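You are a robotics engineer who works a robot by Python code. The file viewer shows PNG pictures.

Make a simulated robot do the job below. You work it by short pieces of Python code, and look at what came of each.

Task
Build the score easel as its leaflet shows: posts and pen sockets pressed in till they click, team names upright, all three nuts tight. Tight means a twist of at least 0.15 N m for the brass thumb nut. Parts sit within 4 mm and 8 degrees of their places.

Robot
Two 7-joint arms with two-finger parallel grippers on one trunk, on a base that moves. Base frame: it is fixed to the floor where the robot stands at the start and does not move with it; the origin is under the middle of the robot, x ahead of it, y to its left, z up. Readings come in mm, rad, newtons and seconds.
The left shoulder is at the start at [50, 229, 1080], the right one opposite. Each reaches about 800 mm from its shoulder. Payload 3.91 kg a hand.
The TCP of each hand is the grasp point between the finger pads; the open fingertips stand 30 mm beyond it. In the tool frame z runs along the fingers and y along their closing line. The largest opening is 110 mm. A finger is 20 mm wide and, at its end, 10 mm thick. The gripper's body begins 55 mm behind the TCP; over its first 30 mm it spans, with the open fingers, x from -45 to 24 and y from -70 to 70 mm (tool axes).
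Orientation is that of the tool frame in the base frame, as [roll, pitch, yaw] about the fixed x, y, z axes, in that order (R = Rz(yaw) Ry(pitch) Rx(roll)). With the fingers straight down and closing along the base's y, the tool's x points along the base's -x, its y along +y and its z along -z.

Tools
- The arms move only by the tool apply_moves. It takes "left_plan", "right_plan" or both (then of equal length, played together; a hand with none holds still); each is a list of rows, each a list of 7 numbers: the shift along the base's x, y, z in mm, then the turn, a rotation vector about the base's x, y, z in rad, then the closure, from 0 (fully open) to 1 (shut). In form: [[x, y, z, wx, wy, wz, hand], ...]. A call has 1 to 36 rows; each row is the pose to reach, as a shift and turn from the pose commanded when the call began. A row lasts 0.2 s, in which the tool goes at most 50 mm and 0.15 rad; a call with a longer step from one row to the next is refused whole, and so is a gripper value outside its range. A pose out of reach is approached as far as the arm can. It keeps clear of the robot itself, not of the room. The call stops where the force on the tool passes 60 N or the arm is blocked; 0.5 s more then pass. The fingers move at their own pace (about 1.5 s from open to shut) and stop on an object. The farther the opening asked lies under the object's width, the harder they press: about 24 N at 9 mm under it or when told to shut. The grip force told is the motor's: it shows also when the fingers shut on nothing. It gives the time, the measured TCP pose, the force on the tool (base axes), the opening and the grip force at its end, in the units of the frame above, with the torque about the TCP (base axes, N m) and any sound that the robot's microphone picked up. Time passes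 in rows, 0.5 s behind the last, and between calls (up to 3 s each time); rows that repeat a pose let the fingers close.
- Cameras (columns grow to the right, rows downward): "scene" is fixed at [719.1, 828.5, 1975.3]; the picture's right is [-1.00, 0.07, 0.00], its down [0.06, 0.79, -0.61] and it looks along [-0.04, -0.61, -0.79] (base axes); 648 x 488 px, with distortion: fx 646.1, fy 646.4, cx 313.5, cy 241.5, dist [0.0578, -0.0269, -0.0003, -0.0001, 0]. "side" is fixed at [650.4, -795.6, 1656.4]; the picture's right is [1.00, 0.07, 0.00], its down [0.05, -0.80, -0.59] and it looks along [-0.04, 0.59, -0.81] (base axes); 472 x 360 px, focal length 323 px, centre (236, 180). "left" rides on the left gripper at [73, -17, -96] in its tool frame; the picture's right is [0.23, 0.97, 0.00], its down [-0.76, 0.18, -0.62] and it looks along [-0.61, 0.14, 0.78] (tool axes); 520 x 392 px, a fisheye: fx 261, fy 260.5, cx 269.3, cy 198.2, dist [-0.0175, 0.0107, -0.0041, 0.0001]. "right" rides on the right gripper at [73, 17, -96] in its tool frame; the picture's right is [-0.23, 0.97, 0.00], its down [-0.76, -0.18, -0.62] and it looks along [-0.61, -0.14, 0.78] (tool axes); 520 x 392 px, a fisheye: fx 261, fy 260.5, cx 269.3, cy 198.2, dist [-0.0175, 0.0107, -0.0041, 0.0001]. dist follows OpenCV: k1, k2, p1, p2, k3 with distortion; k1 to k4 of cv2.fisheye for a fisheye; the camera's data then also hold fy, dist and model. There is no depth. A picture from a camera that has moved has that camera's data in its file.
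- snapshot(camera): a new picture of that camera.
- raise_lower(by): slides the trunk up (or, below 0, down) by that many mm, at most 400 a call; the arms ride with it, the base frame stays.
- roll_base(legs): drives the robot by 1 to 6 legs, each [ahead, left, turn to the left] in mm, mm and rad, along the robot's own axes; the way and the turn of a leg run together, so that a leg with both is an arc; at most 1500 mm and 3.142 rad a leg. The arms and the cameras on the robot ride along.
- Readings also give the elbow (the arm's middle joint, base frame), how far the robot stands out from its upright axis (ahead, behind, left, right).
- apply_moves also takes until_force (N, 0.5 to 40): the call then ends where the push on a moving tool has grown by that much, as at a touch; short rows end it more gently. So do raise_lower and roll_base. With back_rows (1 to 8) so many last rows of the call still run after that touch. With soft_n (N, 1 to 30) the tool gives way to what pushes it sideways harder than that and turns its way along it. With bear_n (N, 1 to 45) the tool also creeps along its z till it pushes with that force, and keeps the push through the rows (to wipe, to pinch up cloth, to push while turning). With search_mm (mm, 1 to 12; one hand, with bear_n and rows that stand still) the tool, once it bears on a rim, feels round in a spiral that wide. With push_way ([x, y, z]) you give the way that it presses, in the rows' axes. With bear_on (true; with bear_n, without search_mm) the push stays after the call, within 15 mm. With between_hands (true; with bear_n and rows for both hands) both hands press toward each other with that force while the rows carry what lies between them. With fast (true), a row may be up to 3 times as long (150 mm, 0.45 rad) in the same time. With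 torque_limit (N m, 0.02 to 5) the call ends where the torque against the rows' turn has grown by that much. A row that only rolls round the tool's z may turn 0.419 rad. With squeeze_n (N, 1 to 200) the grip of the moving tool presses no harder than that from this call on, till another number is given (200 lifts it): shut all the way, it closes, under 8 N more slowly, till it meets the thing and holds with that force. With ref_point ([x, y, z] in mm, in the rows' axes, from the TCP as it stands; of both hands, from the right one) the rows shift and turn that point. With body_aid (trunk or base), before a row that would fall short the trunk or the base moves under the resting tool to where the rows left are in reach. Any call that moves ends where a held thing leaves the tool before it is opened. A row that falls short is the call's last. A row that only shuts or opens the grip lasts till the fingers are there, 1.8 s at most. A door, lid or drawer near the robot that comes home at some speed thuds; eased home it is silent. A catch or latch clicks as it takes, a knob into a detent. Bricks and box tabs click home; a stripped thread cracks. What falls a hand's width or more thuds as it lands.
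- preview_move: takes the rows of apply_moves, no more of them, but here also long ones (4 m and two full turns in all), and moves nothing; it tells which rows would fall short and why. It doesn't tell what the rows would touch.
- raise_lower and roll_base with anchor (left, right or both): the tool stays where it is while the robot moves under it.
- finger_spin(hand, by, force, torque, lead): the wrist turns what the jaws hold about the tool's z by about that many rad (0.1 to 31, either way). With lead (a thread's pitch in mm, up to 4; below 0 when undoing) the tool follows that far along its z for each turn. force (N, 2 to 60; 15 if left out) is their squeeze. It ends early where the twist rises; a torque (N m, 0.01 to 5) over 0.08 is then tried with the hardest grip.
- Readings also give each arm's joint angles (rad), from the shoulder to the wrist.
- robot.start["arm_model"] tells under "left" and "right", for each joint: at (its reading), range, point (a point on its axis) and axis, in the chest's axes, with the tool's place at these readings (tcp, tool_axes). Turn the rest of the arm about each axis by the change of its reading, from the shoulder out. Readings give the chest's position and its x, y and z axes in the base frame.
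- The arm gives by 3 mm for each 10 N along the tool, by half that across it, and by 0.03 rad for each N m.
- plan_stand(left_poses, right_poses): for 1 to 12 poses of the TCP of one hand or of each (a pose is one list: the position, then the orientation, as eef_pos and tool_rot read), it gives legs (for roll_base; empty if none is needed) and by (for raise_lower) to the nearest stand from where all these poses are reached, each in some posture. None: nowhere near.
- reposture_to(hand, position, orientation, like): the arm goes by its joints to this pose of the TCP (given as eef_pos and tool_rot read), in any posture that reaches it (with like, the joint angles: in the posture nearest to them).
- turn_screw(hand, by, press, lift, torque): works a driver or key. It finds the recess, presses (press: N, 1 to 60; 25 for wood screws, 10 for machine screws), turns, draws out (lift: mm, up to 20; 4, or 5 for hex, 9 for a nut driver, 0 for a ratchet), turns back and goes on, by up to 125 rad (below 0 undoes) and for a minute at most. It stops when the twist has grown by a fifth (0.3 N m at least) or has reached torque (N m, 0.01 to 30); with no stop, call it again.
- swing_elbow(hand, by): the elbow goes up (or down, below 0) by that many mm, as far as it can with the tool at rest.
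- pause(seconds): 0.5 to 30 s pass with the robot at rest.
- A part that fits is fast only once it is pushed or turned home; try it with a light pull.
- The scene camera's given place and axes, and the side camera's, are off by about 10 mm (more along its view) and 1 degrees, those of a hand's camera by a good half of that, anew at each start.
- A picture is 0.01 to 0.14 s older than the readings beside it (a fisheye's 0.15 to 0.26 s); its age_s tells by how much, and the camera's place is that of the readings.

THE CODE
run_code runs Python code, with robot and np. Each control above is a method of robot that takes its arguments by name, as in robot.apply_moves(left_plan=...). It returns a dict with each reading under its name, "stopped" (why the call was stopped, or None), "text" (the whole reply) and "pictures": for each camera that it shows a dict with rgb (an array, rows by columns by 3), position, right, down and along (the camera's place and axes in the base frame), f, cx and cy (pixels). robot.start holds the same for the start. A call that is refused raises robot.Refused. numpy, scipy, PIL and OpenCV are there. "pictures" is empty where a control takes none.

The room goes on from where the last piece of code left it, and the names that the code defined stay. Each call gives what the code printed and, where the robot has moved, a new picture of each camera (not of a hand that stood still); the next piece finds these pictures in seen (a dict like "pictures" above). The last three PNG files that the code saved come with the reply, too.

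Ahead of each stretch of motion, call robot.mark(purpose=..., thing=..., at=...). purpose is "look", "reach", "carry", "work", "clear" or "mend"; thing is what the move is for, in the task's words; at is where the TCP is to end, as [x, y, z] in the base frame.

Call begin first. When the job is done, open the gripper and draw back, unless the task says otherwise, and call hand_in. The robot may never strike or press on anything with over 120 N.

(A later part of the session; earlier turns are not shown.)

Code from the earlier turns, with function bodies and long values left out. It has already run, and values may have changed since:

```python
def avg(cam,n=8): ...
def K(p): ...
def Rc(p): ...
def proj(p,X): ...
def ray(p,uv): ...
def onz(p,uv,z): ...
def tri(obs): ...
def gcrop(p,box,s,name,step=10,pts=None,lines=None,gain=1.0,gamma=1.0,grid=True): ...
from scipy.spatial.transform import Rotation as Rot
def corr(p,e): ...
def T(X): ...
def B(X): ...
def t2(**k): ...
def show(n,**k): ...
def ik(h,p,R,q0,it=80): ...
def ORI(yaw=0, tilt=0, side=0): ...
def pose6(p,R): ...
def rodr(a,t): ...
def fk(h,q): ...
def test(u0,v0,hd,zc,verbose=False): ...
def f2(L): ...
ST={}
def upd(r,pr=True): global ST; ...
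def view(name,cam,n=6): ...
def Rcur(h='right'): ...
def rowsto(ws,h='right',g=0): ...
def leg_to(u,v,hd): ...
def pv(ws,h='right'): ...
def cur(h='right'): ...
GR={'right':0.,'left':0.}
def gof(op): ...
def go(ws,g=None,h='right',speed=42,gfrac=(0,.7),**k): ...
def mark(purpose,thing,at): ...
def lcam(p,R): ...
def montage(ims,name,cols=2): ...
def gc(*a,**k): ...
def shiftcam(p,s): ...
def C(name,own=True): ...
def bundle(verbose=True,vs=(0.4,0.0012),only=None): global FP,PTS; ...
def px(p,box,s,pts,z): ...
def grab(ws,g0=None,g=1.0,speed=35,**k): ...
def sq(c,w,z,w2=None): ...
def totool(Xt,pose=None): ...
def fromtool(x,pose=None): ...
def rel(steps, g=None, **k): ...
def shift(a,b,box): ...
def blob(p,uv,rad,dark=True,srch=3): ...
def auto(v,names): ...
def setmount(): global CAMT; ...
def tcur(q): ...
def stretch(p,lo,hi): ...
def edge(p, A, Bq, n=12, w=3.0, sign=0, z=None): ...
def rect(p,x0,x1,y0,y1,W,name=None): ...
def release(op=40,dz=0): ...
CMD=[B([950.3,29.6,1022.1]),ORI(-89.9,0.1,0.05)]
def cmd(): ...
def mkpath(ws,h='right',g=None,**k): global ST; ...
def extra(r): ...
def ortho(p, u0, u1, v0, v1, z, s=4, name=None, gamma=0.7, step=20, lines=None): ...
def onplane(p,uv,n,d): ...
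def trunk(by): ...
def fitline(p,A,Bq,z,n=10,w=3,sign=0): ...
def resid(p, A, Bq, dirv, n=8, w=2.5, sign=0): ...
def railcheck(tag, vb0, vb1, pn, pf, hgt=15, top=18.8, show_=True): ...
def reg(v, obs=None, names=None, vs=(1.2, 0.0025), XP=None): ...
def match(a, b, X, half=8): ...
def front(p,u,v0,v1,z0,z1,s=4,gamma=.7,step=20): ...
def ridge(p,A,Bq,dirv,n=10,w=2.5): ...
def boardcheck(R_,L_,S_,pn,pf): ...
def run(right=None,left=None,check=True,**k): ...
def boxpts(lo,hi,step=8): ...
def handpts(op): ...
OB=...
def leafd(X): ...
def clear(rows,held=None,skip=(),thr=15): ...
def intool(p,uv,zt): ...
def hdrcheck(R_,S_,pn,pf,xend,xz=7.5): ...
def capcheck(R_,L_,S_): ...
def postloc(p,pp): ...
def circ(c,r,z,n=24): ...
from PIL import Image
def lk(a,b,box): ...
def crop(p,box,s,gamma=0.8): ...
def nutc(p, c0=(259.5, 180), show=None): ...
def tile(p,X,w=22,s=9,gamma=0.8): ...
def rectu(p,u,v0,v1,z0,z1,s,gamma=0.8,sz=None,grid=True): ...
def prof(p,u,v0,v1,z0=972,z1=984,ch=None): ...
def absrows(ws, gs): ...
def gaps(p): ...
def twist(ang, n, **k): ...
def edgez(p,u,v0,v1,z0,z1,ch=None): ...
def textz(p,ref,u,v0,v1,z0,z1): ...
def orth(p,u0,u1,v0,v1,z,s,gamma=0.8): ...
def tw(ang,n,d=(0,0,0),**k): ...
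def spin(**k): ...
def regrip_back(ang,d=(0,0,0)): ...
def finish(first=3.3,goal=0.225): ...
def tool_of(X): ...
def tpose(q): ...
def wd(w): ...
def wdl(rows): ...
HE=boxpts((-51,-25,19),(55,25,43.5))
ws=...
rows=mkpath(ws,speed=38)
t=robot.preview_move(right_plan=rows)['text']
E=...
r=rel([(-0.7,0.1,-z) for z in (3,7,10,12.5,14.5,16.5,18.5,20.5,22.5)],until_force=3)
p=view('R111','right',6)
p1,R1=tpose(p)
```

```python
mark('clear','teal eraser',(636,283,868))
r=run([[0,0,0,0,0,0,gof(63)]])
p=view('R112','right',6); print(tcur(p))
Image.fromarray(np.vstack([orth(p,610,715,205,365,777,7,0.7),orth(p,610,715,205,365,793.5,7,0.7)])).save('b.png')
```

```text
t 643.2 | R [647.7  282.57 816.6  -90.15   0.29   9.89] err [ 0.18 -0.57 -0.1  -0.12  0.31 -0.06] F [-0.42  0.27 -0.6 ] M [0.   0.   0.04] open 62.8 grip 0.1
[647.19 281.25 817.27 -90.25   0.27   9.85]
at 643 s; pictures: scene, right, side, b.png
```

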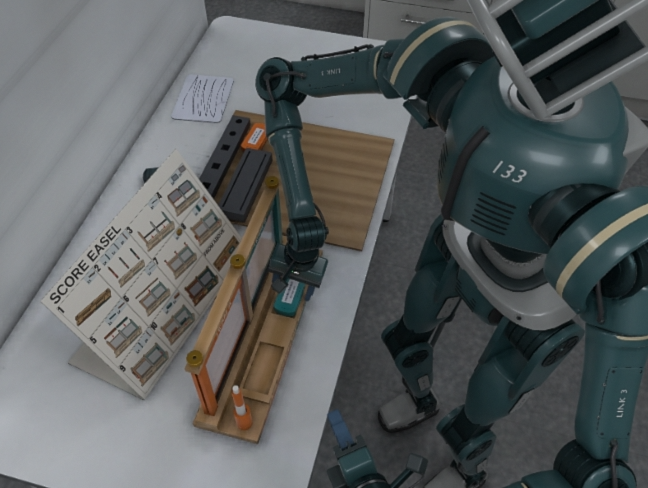

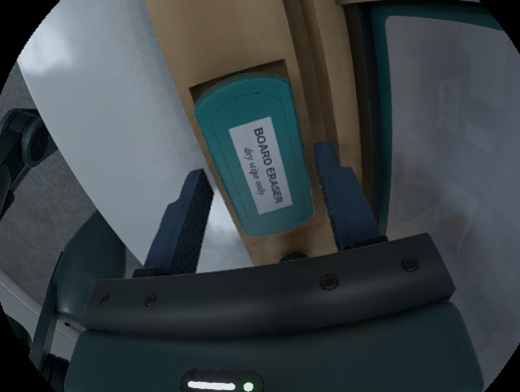

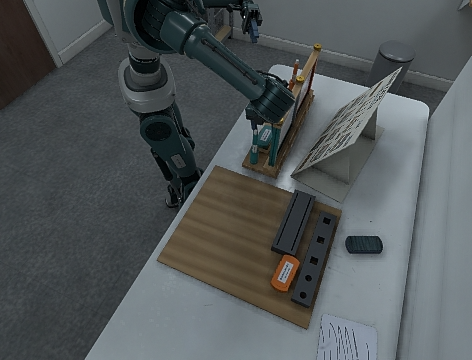

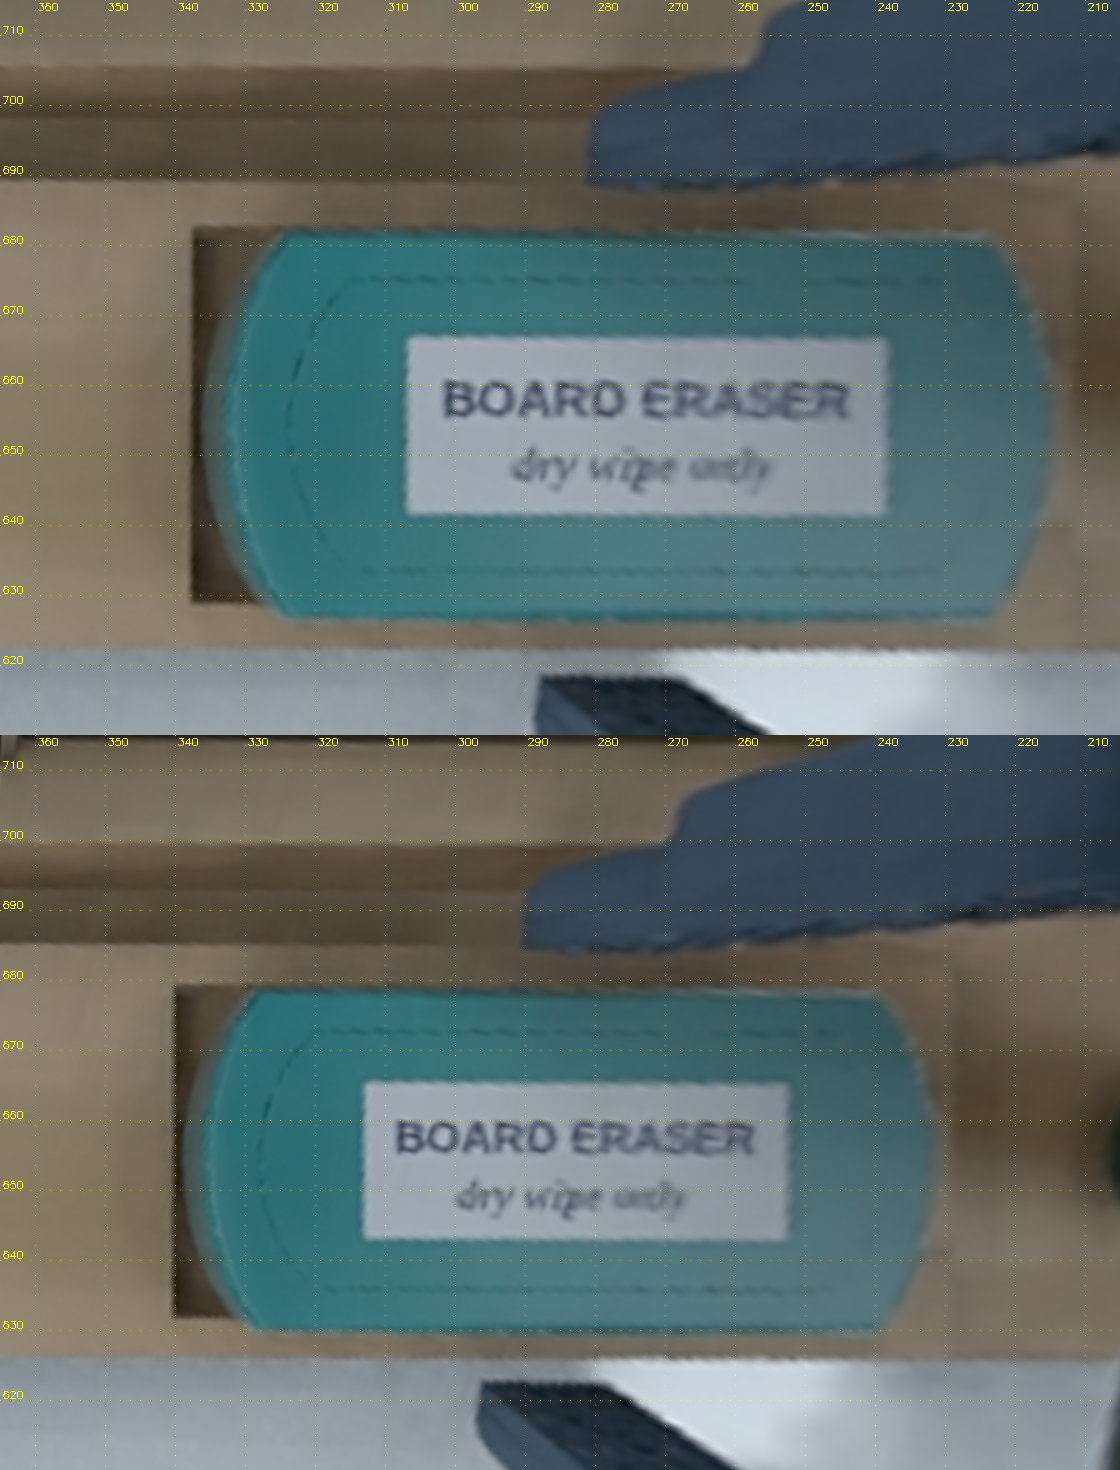

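```python
print(cur(),cmd(),GR,ST['t'])
OB['erR']=((630,231,770),(681,338,795))
OB['erO']=((863,-224,755),(914,-119,783)); OB['rackP']=((927,-240,755),(977,62,781)); OB['rackB']=((815,-121,755),(897,100,781))
def EUL(yaw,side,tilt):
    # lean about the closing axis first, then lean the whole about the work's long axis
    M=Rot.from_euler('z',yaw,degrees=True)*Rot.from_euler('x',side,degrees=True)*Rot.from_euler('y',-tilt,degrees=True)
    y,t,s=M.as_euler('ZYX',degrees=True); y+=360*np.round((yaw-y)/360); return (y,-t,s)
PLACE=EUL(-90,10,-20); print(PLACE)
g56=gof(56); YO=-274.7
ws=[(643,283,845,-90,0,10),(620,272,874,-91,0,8),(590,215,886,-96,0,3),(587,115,888,-112,0,0),(640,10,895,-155,-5,0),(770,-115,885,-218,-14,0),(870,-178,858,-266,-19,0),(886.4,-183.1,845,YO,-20,0),(886.4,-183.1,830,YO,-20,0)]
rows=mkpath(ws,g=g56,speed=42,wsp=8.0,gfrac=(0.3,0.8))
print(np.round([T(CMD[0]+np.array(x[:3])) for x in rows[:6]],0).tolist()); clear(rows,thr=18); print(wdl(rows))
print(robot.preview_move(right_plan=rows)['text'])
def unwrap_rows(ws,gs):
    out=absrows(ws,gs); return out
chain=absrows([(620,272,874,-91,0,8),(587,115,888,-112,0,0),(640,10,895,-155,-5,0),(770,-115,885,-218,-14,0),(886.4,-183.1,845,YO,-20,0),(886.4,-183.1,803.4,YO,-20,0),(886,-183,850,YO,-20,0),(770,-115,885,-218,-20,0),(640,10,895,-155,-20,0),(587,115,892,-112,-20,0),(590,230,888,-92,-20,2),(610,400,875)+EUL(-90,8,-20),(649,477,836)+PLACE,(649,477,818)+PLACE,(620,477,880)+PLACE],[g56]*15)
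print(robot.preview_move(right_plan=chain)['text'])
```

```text
[647.7  282.57 816.6  -90.15   0.29   9.89] [647.52 283.14 816.7  -90.02  -0.03   9.95] {'right': 0.42727272727272725, 'left': 0.85} 643.2
(np.float64(-86.38355842699708), np.float64(-19.683498079413678), np.float64(10.627584138330887))
[[645.0, 283.0, 839.0], [627.0, 276.0, 869.0], [602.0, 248.0, 882.0], [590.0, 210.0, 886.0], [588.0, 170.0, 887.0], [587.0, 129.0, 888.0]]
rows 29 close: {('hand', 'base'): (3.7, 0.0), ('hand', 'beam'): (5.6, 0.0), ('hand', 'boards'): (12.5, 0.0), ('hand', 'erR'): (2.7, 0.0), ('hand', 'penR'): (8.3, 5.0), ('hand', 'rackP'): (17.5, 29.0), ('hand', 'erO'): (15.4, 29.0)}
[359, 327, 296, 271, 256, 247, 244, 245, 251, 258, 266, 276, 287, 300, 314, 328, 344, 359, 376, 392, 409, 428, 448, 469, 492, 514, 537, 555, 560]
right hand would fall short: row 28, 29 (row 28: joint 7 at its end (1 is at the shoulder); short by 6.0 mm and 1.641 rad; another posture of the arm reaches the last pose; with body_aid the robot looks for a place from which the rows are in reach)
right hand would fall short: row 5, 6, 7, 8 (row 5: joint 7 at its end (1 is at the shoulder); short by 42.0 mm and 1.536 rad; another posture of the arm reaches the last pose; with body_aid the robot looks for a place from which the rows are in reach)
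at 643 s; pictures: scene, side
```

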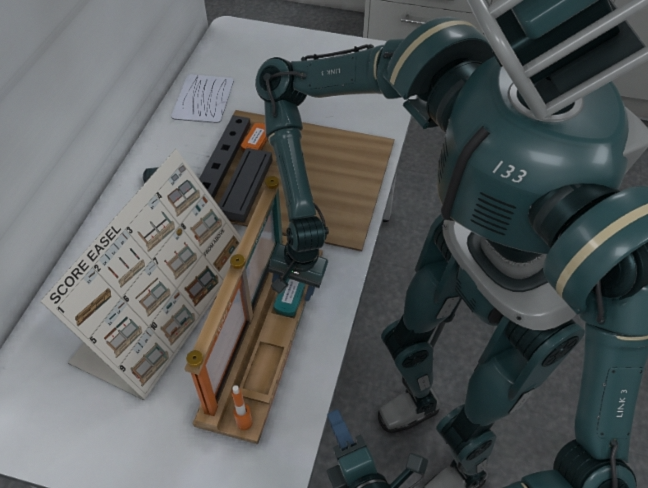

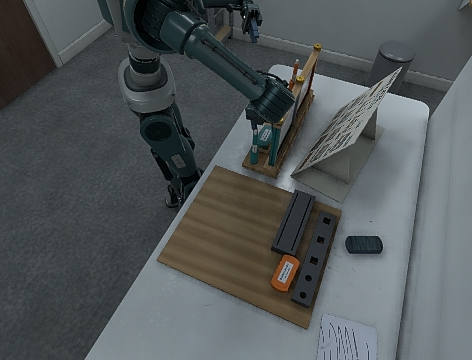

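```python
def unwrap(rows):
    prev=np.zeros(3); out=[]
    for x in rows:
        w=np.array(x[3:6]); a=np.linalg.norm(w)
        if a>1e-6:
            w2=w*(1-2*np.pi/a)
            if np.linalg.norm(w2-prev)<np.linalg.norm(w-prev): w=w2
        prev=w; out.append(list(map(float,np.r_[x[:3],w,x[6]])))
    return out
ws=[(643,283,845,-90,0,10),(618,274,874,-91,0,8),(584,222,888,-95,0,3),(580,115,888,-108,0,0),(640,5,895,-152,-5,0),(770,-115,885,-218,-14,0),(870,-178,858,-266,-19,0),(886.4,-183.1,845,YO,-20,0),(886.4,-183.1,830,YO,-20,0)]
rows=unwrap(mkpath(ws,g=g56,speed=42,wsp=8.0,gfrac=(0.1,0.3)))
clear(rows,thr=18); print(wdl(rows))
A=np.vstack([np.zeros(7),rows]); print('max step',np.linalg.norm(np.diff(A[:,:3],axis=0),axis=1).max(),np.linalg.norm(np.diff(A[:,3:6],axis=0),axis=1).max(),max((Rot.from_rotvec(A[i+1,3:6])*Rot.from_rotvec(A[i,3:6]).inv()).magnitude() for i in range(len(rows))))
print(robot.preview_move(right_plan=rows)['text'])
chain=unwrap(absrows([(620,272,874,-91,0,8),(580,115,888,-108,0,0),(640,10,895,-155,-5,0),(770,-115,885,-218,-14,0),(886.4,-183.1,845,YO,-20,0),(886.4,-183.1,803.4,YO,-20,0),(886,-183,850,YO,-20,0),(770,-115,885,-218,-20,0),(640,10,895,-155,-20,0),(580,115,892,-108,-20,0),(582,230,888,-92,-20,2),(610,400,875)+EUL(-90,8,-20),(649,477,836)+PLACE,(649,477,818)+PLACE,(620,477,880)+PLACE],[g56]*15))
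print(robot.preview_move(right_plan=chain)['text'])
```

```text
rows 29 close: {('hand', 'base'): (3.7, 0.0), ('hand', 'beam'): (5.6, 0.0), ('hand', 'boards'): (12.5, 0.0), ('hand', 'erR'): (2.7, 0.0), ('hand', 'penR'): (16.4, 5.0), ('hand', 'rackP'): (17.5, 29.0), ('hand', 'erO'): (15.4, 29.0)}
[358, 327, 294, 269, 253, 243, 240, 244, 250, 259, 268, 278, 290, 303, 316, 329, 344, 358, 373, 389, 406, 425, 445, 467, 490, 513, 537, 555, 560]
max step 41.5277334918991 0.14371312251735316 0.13805795229175055
every row is in reach
right hand would fall short: row 10, 11, 12 (row 10: joint 3, 5 at its end (1 is at the shoulder); short by 62.0 mm and 0.419 rad; another posture of the arm reaches the last pose; with body_aid the robot looks for a place from which the rows are in reach)
at 643 s; pictures: scene, side
```

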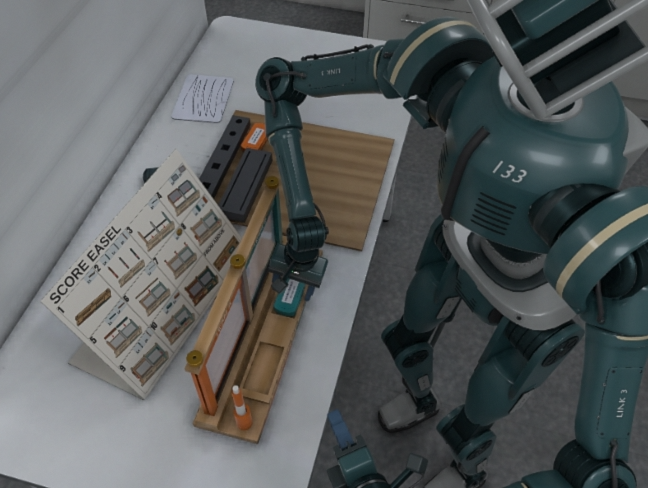

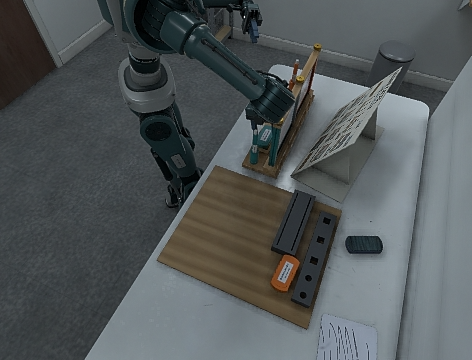

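```python
chain=unwrap(absrows([(620,272,874,-91,0,8),(580,115,888,-108,0,0),(640,10,895,-155,-5,0),(770,-115,885,-218,-14,0),(886.4,-183.1,845,YO,-20,0),(886.4,-183.1,803.4,YO,-20,0),(886,-183,850,YO,-20,0),(770,-115,885,-218,-14,0),(640,5,895,-150,-4,0),(580,115,892,-104,0,0),(580,240,890,-92,-3,2),(610,400,875)+EUL(-90,8,-17),(649,477,836)+PLACE,(649,477,818)+PLACE,(620,477,880)+PLACE],[g56]*15))
t=robot.preview_move(right_plan=chain)['text']; print(t)
if 'every row' in t:
    mark('reach','orange eraser',(886.4,-183.1,803.4))
    r=run(rows); print(r['right_joint angles'])
    p=view('R113','right',6); print(tcur(p))
    Image.fromarray(crop(p,(0,0,520,392),2,0.7)).save('a.png')
    Image.fromarray(orth(p,845,945,-245,-105,782,8,0.7)).save('b.png')
```

```text
every row is in reach
t 649.5 | R [ 886.75 -183.18  831.1    85.07  -19.88    0.09] err [ 0.31 -0.07  0.97 -0.2   0.1   0.08] F [-0.08 -0.67 -0.8 ] M [-0.02 -0.02  0.02] open 55.8 grip 0.1
[1.052, 1.389, -2.122, 0.953, -1.34, 0.796, 2.0]
[ 886.64 -185.76  830.05   84.98  -19.89   -0.03]
at 649 s; pictures: scene, right, side, a.png, b.png
```

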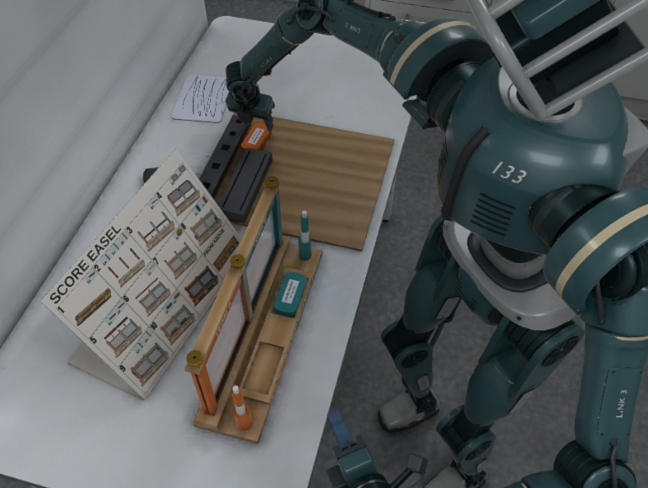

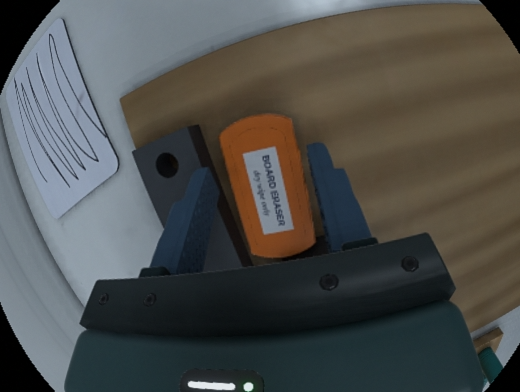

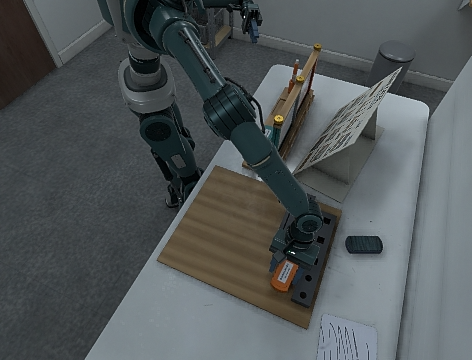

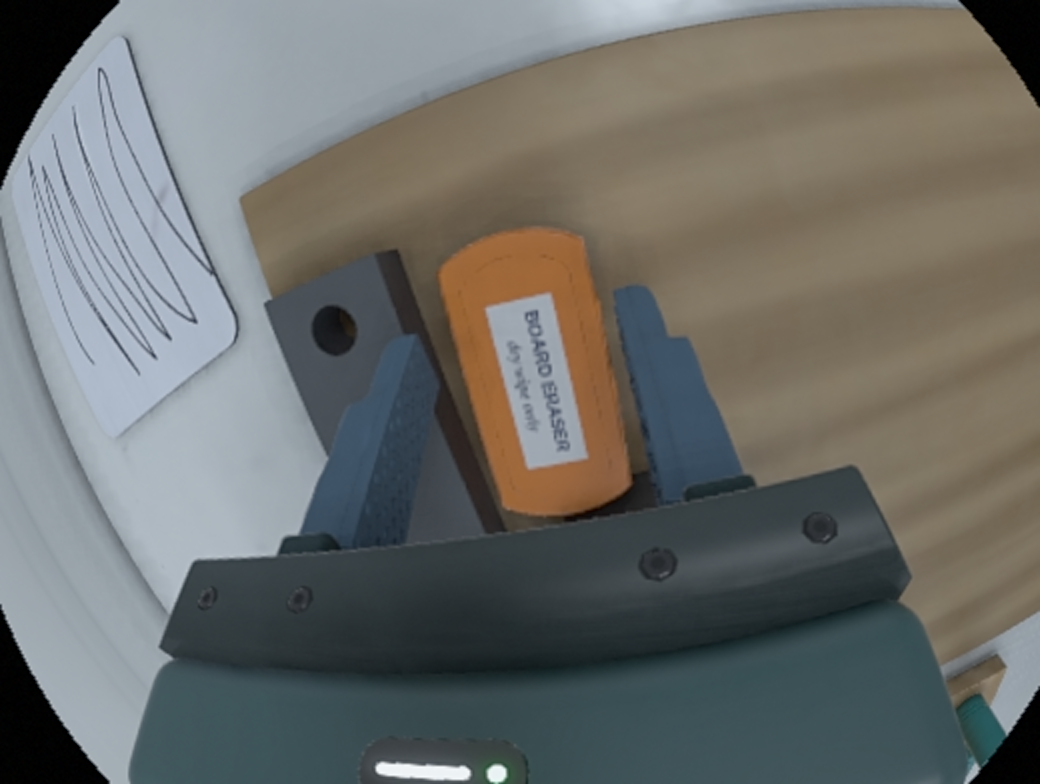

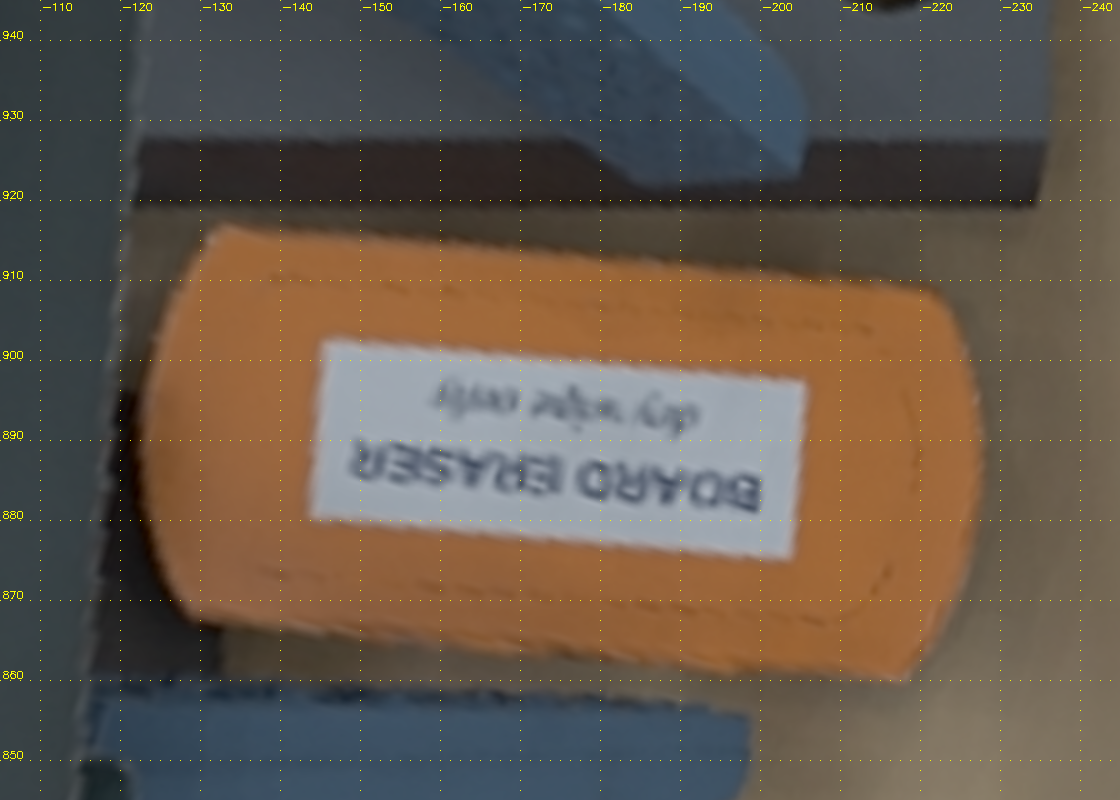

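```python
r=rel([(0.6,0,-6),(0.7,0,-13),(0.7,0,-19),(0.7,0,-24),(0.7,0,-27)],until_force=3)
if not r['stopped']:
    r=run([[0,0,0,0,0,0,1.0]])
p=view('R114','right',6); print(tcur(p))
Image.fromarray(orth(p,845,945,-245,-105,782,8,0.7)).save('b.png')
```

```text
t 651.0 | R [ 888.17 -184.16  802.8    85.07  -19.88    0.09] err [ 1.03 -1.05 -0.33 -0.2   0.1   0.08] F [ 0.47  0.17 -0.8 ] M [0.02 0.03 0.01] open 55.8 grip 0.2
t 652.0 | R [ 888.23 -184.03  802.9    85.07  -19.88    0.09] err [ 1.09 -0.92 -0.23 -0.2   0.1   0.08] F [-0.79 -0.18  0.2 ] M [-0.02  0.02  0.  ] open 48.9 grip 24.0
[ 887.54 -185.    803.88   85.01  -19.84   -0.01]
at 652 s; pictures: scene, right, side, b.png
```

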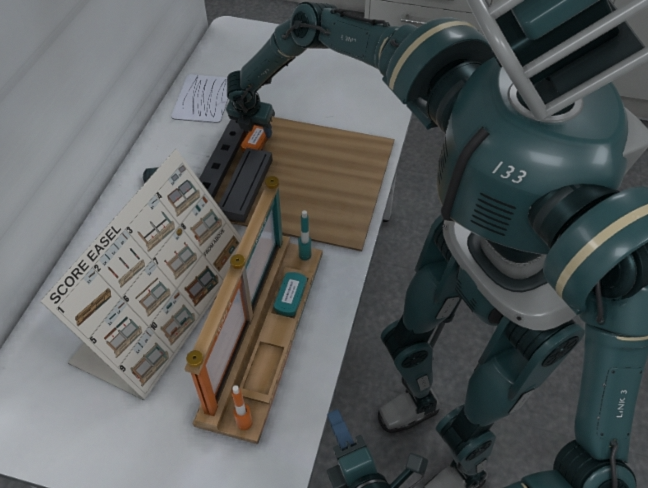

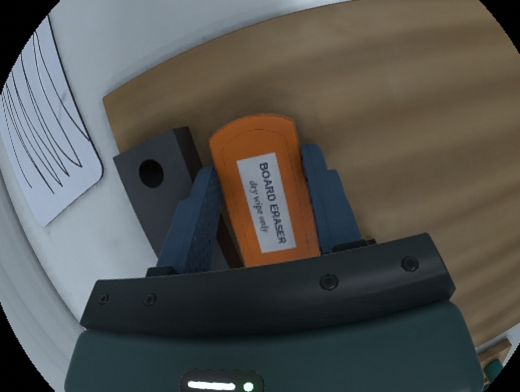

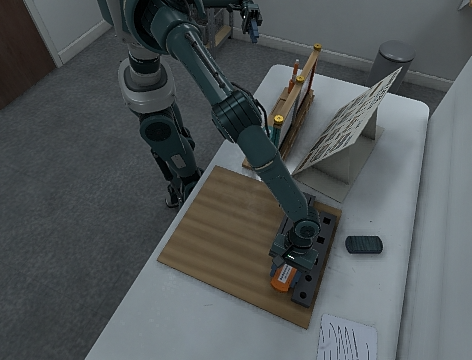

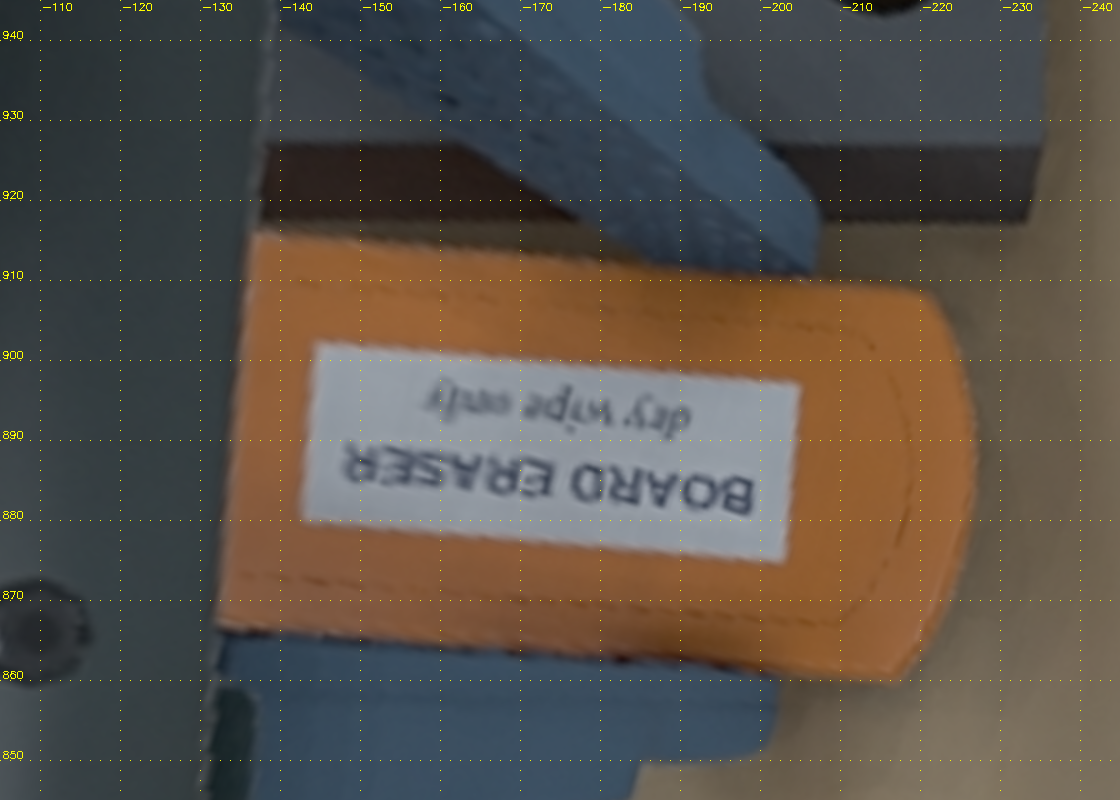

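```python
p0,R0=tpose(C('R114'))
Rz85=Rot.from_euler('z',85.0,degrees=True).as_matrix()
def er_tool(loc): return (B(np.array([888.2,-174.4,760.2])+np.atleast_2d(loc)@Rz85.T)-p0)@R0
HE2=er_tool(boxpts((-52.5,-24.8,0),(52.5,24.8,23.5)))
E2=er_tool(np.array([[-44,24.8,0],[-44,-24.8,0],[44,24.8,0],[44,-24.8,0],[-52.3,0,0],[52.3,0,0]]))
Wp=T(E2@ORI(*PLACE).T); print(np.round(Wp,1))
near=Wp[:4][np.argsort(Wp[:4,0])[:2]]
tgt=np.array([632.0-near[:,0].mean(),464.7-Wp[4:,1].mean(),770.0-near[:,2].mean()]); print(tgt)
del OB['erO']
tu,tv,tz=map(float,tgt)
ws=[(887,-185,822,YO,-20,0),(880,-182,850,-272,-20,0),(770,-115,885,-218,-14,0),(640,5,895,-150,-4,0),(578,115,893,-104,0,0),(578,240,890,-92,-3,2),(600,400,878)+EUL(-90,8,-17),(632,tv-3,858)+EUL(-90,10,-20),(tu-2,tv,tz+26)+PLACE,(tu,tv,tz+17)+PLACE]
rows=unwrap(mkpath(ws,speed=44,wsp=8.1))
print(np.round([T(CMD[0]+np.array(x[:3])) for x in rows[:4]],0).tolist())
clear(rows,HE2,thr=20); print(wdl(rows))
A=np.vstack([np.zeros(7),rows]); print('max step',np.linalg.norm(np.diff(A[:,:3],axis=0),axis=1).max(),np.linalg.norm(np.diff(A[:,3:6],axis=0),axis=1).max(),max((Rot.from_rotvec(A[i+1,3:6])*Rot.from_rotvec(A[i,3:6]).inv()).magnitude() for i in range(len(rows))))
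if len(rows)<=36: print(robot.preview_move(right_plan=rows)['text'])
```

```text
[[ 32.3  33.5 -38.6]
 [-16.6  33.5 -47.2]
 [ 32.3 -54.5 -38.8]
 [-16.6 -54.5 -47.4]
 [  7.8  41.8 -42.9]
 [  7.9 -62.8 -43.1]]
[648.57 475.2  817.31]
[[887.0, -185.0, 827.0], [874.0, -179.0, 855.0], [856.0, -170.0, 866.0], [840.0, -160.0, 872.0]]
rows 33 close: {('hand', 'rackP'): (4.4, 0.0), ('hand', 'table'): (14.5, 0.0), ('held', 'rackB'): (0.0, 0.0), ('held', 'rackP'): (10.2, 0.0), ('held', 'table'): (2.3, 0.0), ('hand', 'boards'): (9.4, 33.0), ('hand', 'names'): (15.2, 33.0), ('hand', 'cap'): (18.2, 32.0), ('held', 'base'): (8.9, 33.0), ('hand', 'base'): (19.0, 33.0), ('hand', 'beam'): (19.7, 33.0), ('held', 'beam'): (19.3, 33.0)}
[563, 532, 503, 478, 457, 437, 419, 403, 387, 372, 358, 344, 330, 317, 304, 292, 280, 269, 259, 249, 241, 235, 237, 247, 261, 280, 301, 323, 350, 382, 419, 444, 452]
max step 43.55533319553652 0.14209468413276835 0.13994167964273552
every row is in reach
at 652 s; pictures: scene, side
```

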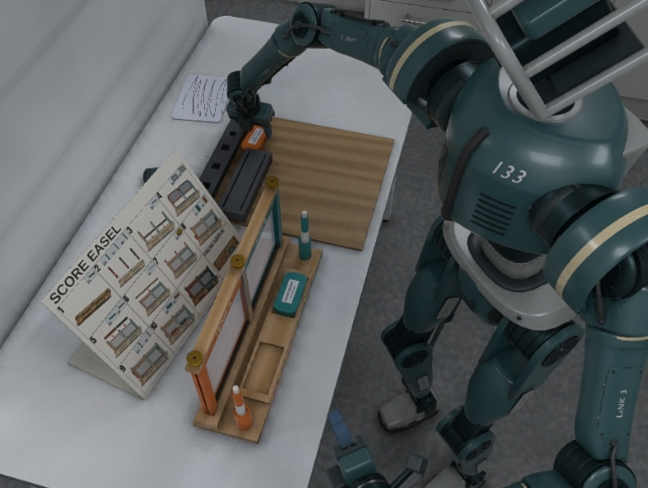

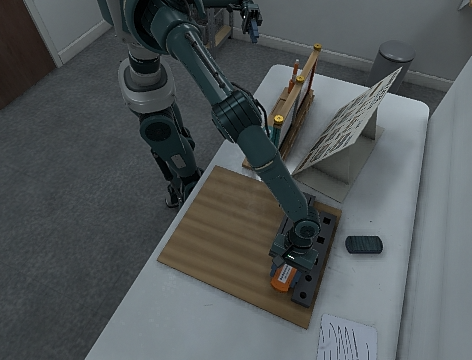

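```python
mark('carry','orange eraser to the left recess',(tu,tv,tz))
rows2=unwrap(absrows([(887.1,-184.3,812,YO,-20,0),(886.6,-185,832,YO,-20,0)],[1.0]*2)+rows[1:])
r=run(rows2); print(r['right_joint angles'])
p=view('R115','right',6); print(tcur(p))
p1,R1=tpose(p); print(np.round(T(p1+E2@R1.T),1))
a_=np.asarray(C('R114')['f32'],float); b_=np.asarray(p['f32'],float); print('slip in hand',lk(a_,b_,(238,150,290,255)))
Image.fromarray(orth(p,610,715,395,555,777,7,0.7)).save('b.png')
```

```text
t 659.9 | R [650.43 474.56 834.9  -86.54 -19.65  10.52] err [ 1.64 -0.57  0.52 -0.14  0.03 -0.1 ] F [-0.67  0.39 -0.1 ] M [ 0.02 -0.03 -0.01] open 48.9 grip 24.1
[1.033, 0.503, -1.721, 1.606, -2.436, 0.972, 0.536]
[648.23 474.29 834.23 -86.53 -19.73  10.48]
[[680.5 507.7 795.6]
 [631.6 507.9 787.1]
 [680.3 419.7 795.3]
 [631.5 419.9 786.8]
 [656.1 516.1 791.4]
 [655.9 411.5 791. ]]
slip in hand (array([ 0.06, -0.32]), array([0.04, 0.05]))
at 660 s; pictures: scene, right, side, b.png
```

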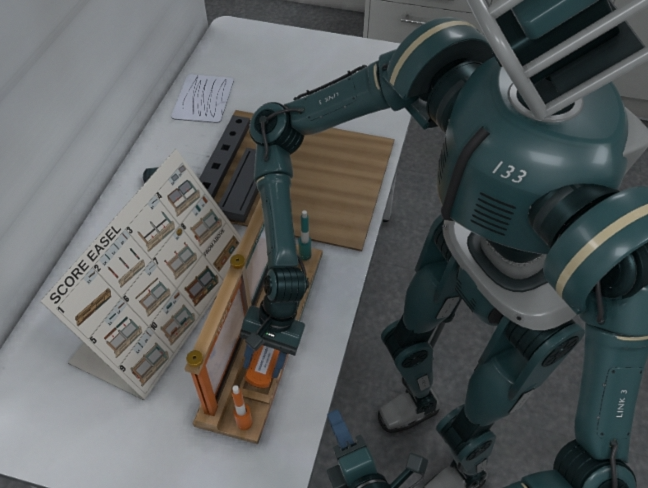

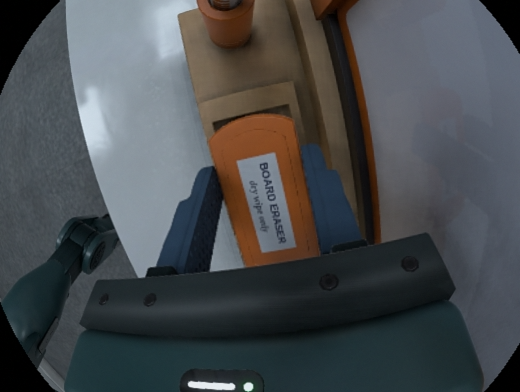

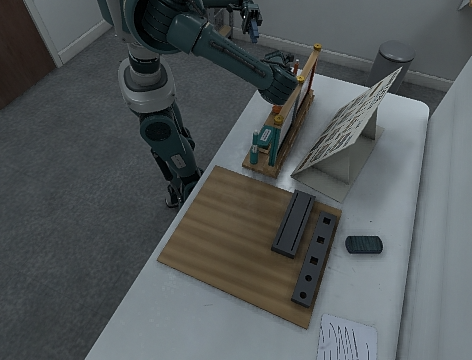

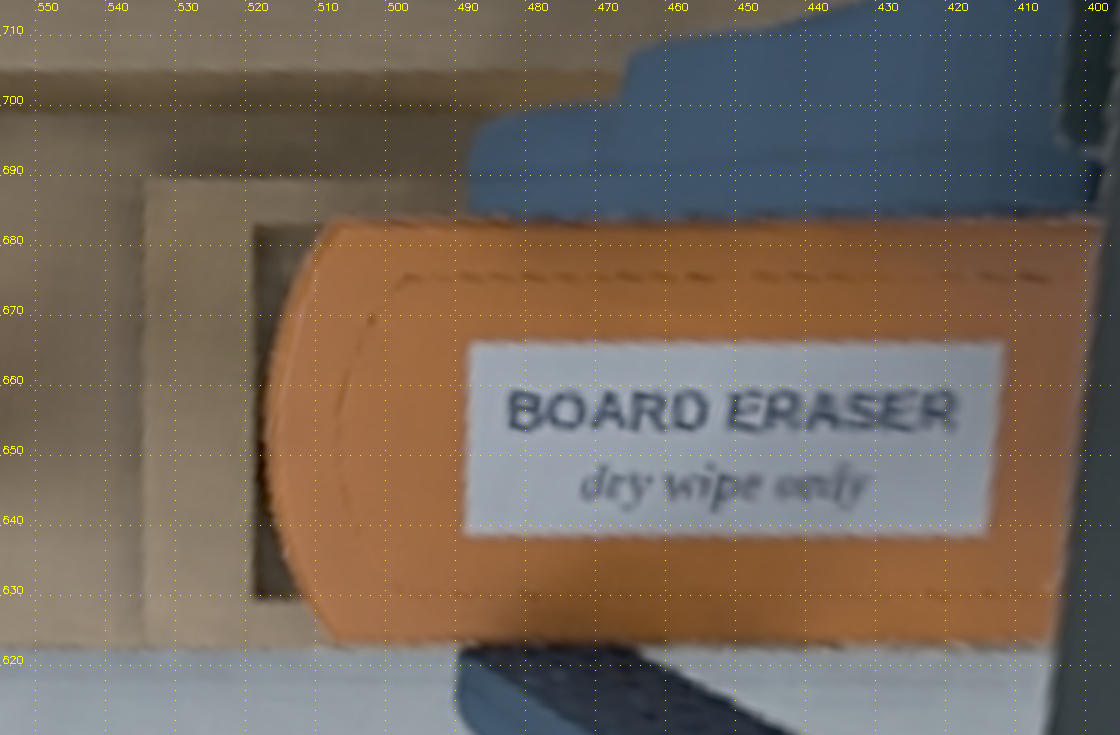

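```python
r=rel([(0.2,0,-z) for z in (3,7,10,12.5,14.5,16.5,18.5,20.5,22.5)],until_force=3)
p=view('R116','right',6); print(tcur(p))
p1,R1=tpose(p); print(np.round(T(p1+E2@R1.T),1))
Image.fromarray(orth(p,610,715,395,555,777,7,0.7)).save('b.png')
```

```text
t 662.0 | R [648.79 474.39 817.5  -86.54 -19.65  10.52] err [-0.2  -0.74  0.   -0.14  0.03 -0.1 ] F [0.53 0.3  0.  ] M [-0.01  0.02  0.  ] open 48.9 grip 24.3
   >> stopped in row 8 (right hand): the force on the tool changed by as much as was asked; the commanded pose now lies on the row's line, as far along as the tool got
[648.99 474.36 819.38 -86.6  -19.65  10.37]
[[681.2 507.7 780.7]
 [632.3 507.9 772.2]
 [681.  419.7 780.5]
 [632.1 419.9 772.1]
 [656.8 516.1 776.5]
 [656.5 411.5 776.3]]
at 662 s; pictures: scene, right, side, b.png
```

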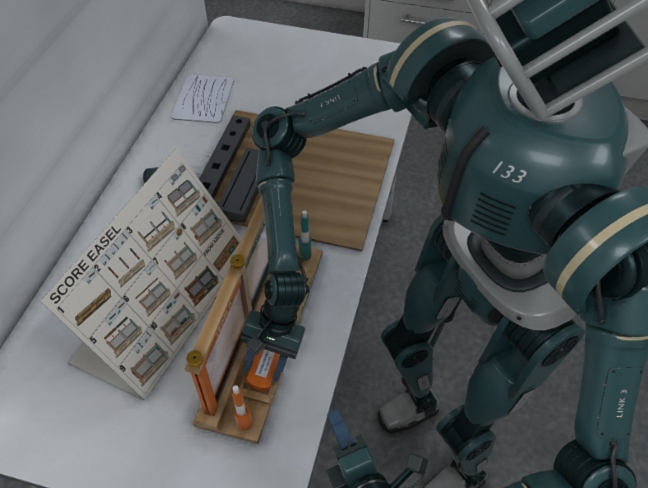

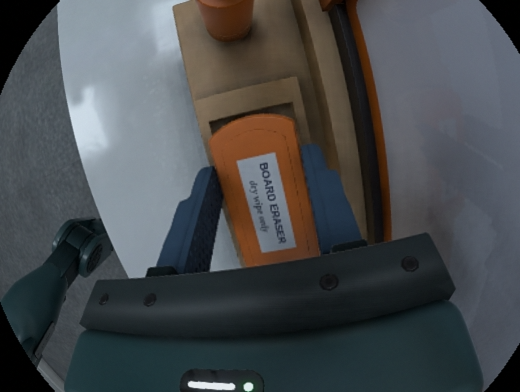

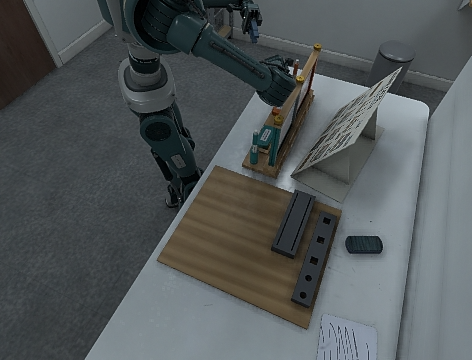

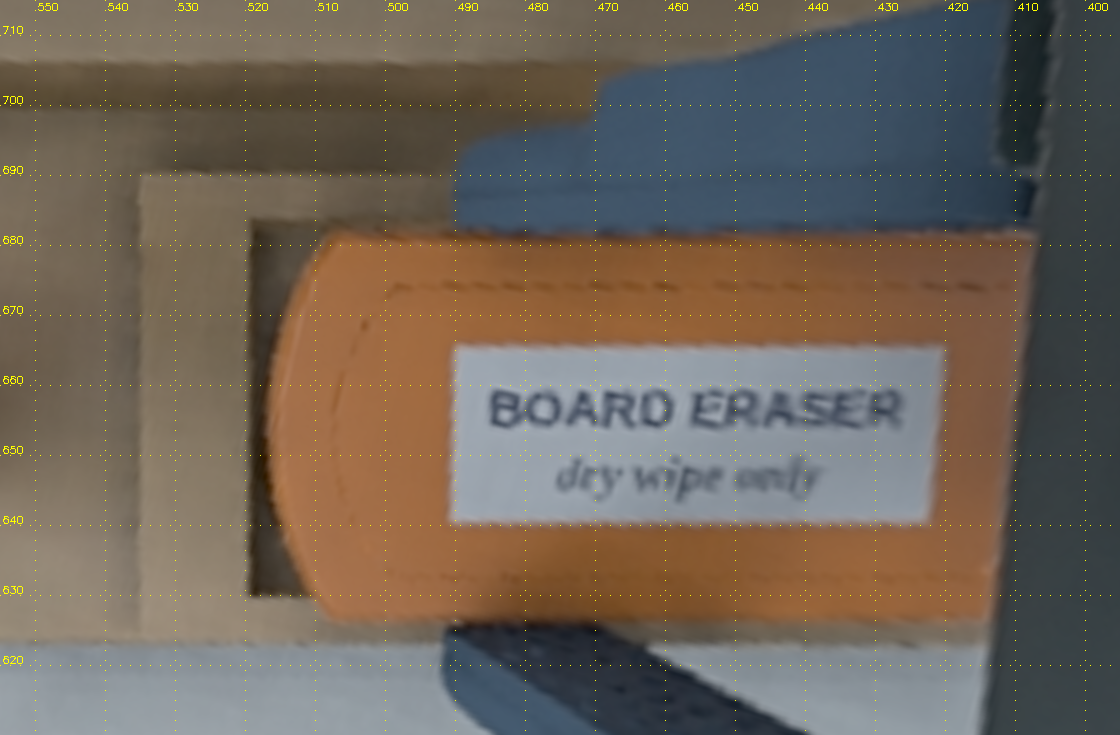

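```python
mark('clear','orange eraser',(540,440,900))
r=run([[0,0,0,0,0,0,gof(63)]])
p=view('R117','right',6); print(tcur(p))
Image.fromarray(np.vstack([orth(p,610,715,395,555,777,7,0.7),orth(p,610,715,395,555,793.5,7,0.7)])).save('b.png')
```

```text
t 662.5 | R [648.88 474.42 817.5  -86.54 -19.65  10.52] err [-0.11 -0.7   0.   -0.14  0.03 -0.1 ] F [0.03 0.22 0.6 ] M [-0.01 -0.04 -0.02] open 62.9 grip 0.1
[649.08 474.4  819.38 -86.61 -19.65  10.37]
at 663 s; pictures: scene, right, side, b.png
```

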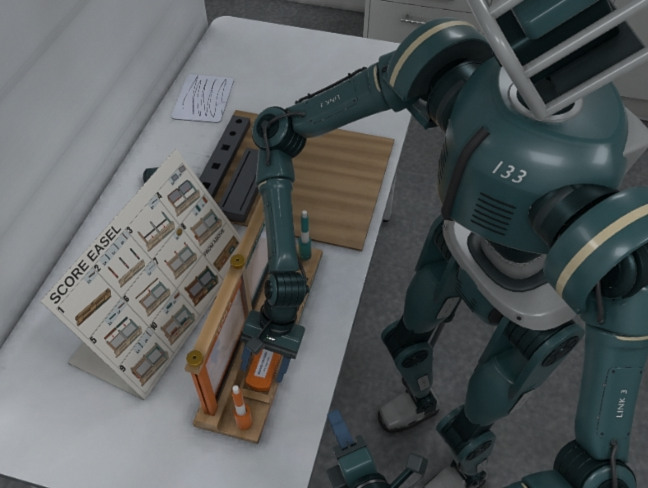

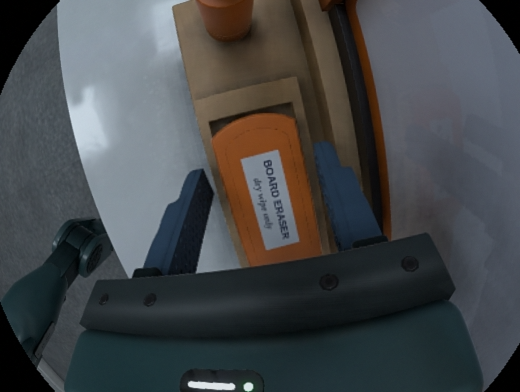

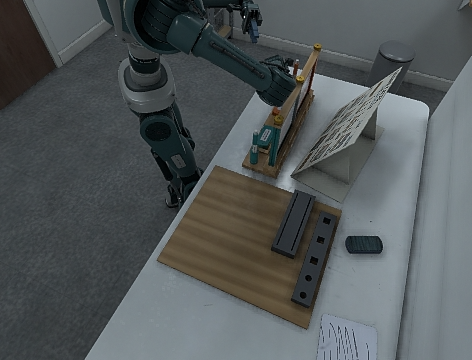

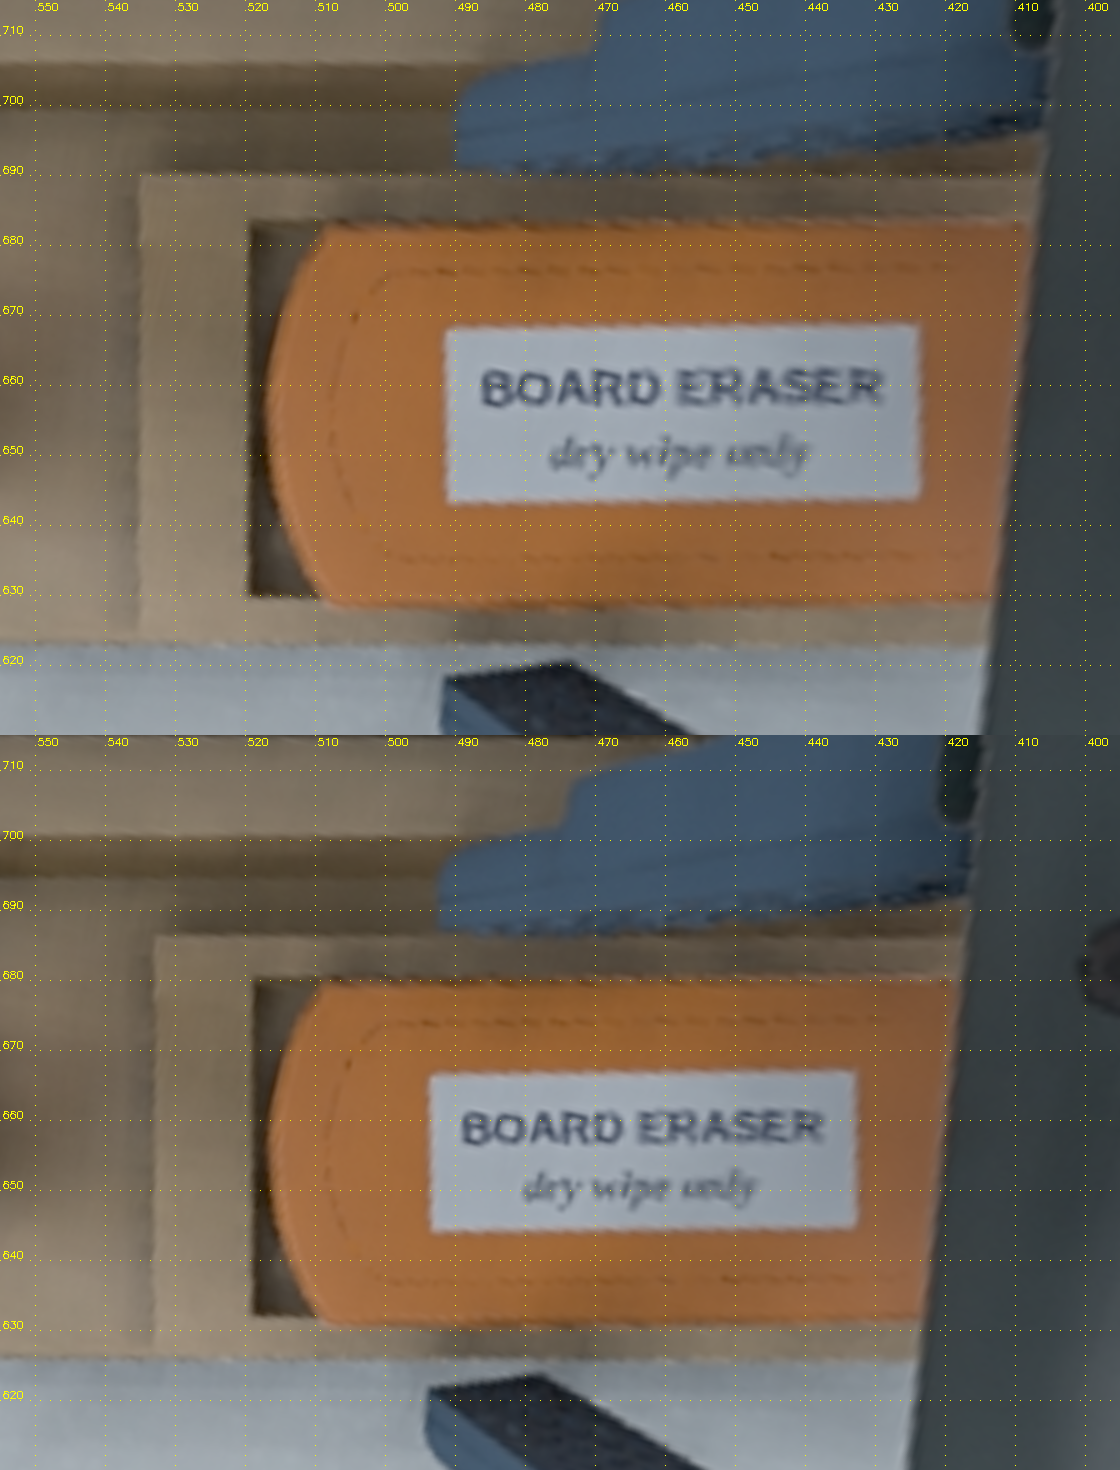

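```python
OB['erL']=((630,411,770),(681,517,795))
ws=[(644,470,846)+EUL(-90,10,-19),(618,455,880,-82,-12,8),(575,420,905,-55,2,3),(545,390,915,-25,15,0)]
rows=unwrap(mkpath(ws,g=0.0,speed=40,gfrac=(0.35,0.95)))
print(np.round([T(CMD[0]+np.array(x[:3])) for x in rows],0).tolist()); clear(rows,thr=20)
n=len(rows); lrows=[[0,0,0,0,0,0,float(0.85*max(0,1-(i+1)/(n-1)))] for i in range(n)]
t=robot.preview_move(right_plan=rows,left_plan=lrows)['text']; print(t)
```

```text
[[646.0, 472.0, 837.0], [632.0, 463.0, 865.0], [614.0, 452.0, 883.0], [602.0, 443.0, 891.0], [592.0, 435.0, 897.0], [584.0, 428.0, 901.0], [577.0, 422.0, 904.0], [569.0, 415.0, 907.0], [562.0, 408.0, 910.0], [556.0, 402.0, 912.0], [550.0, 396.0, 914.0], [546.0, 392.0, 915.0], [545.0, 390.0, 915.0]]
rows 13 close: {('hand', 'base'): (2.8, 0.0), ('hand', 'beam'): (3.7, 0.0), ('hand', 'boards'): (9.0, 0.0), ('hand', 'names'): (16.8, 1.0), ('hand', 'rails'): (17.7, 0.0), ('hand', 'erL'): (3.9, 0.0)}
every row is in reach
at 663 s; pictures: scene, side
```

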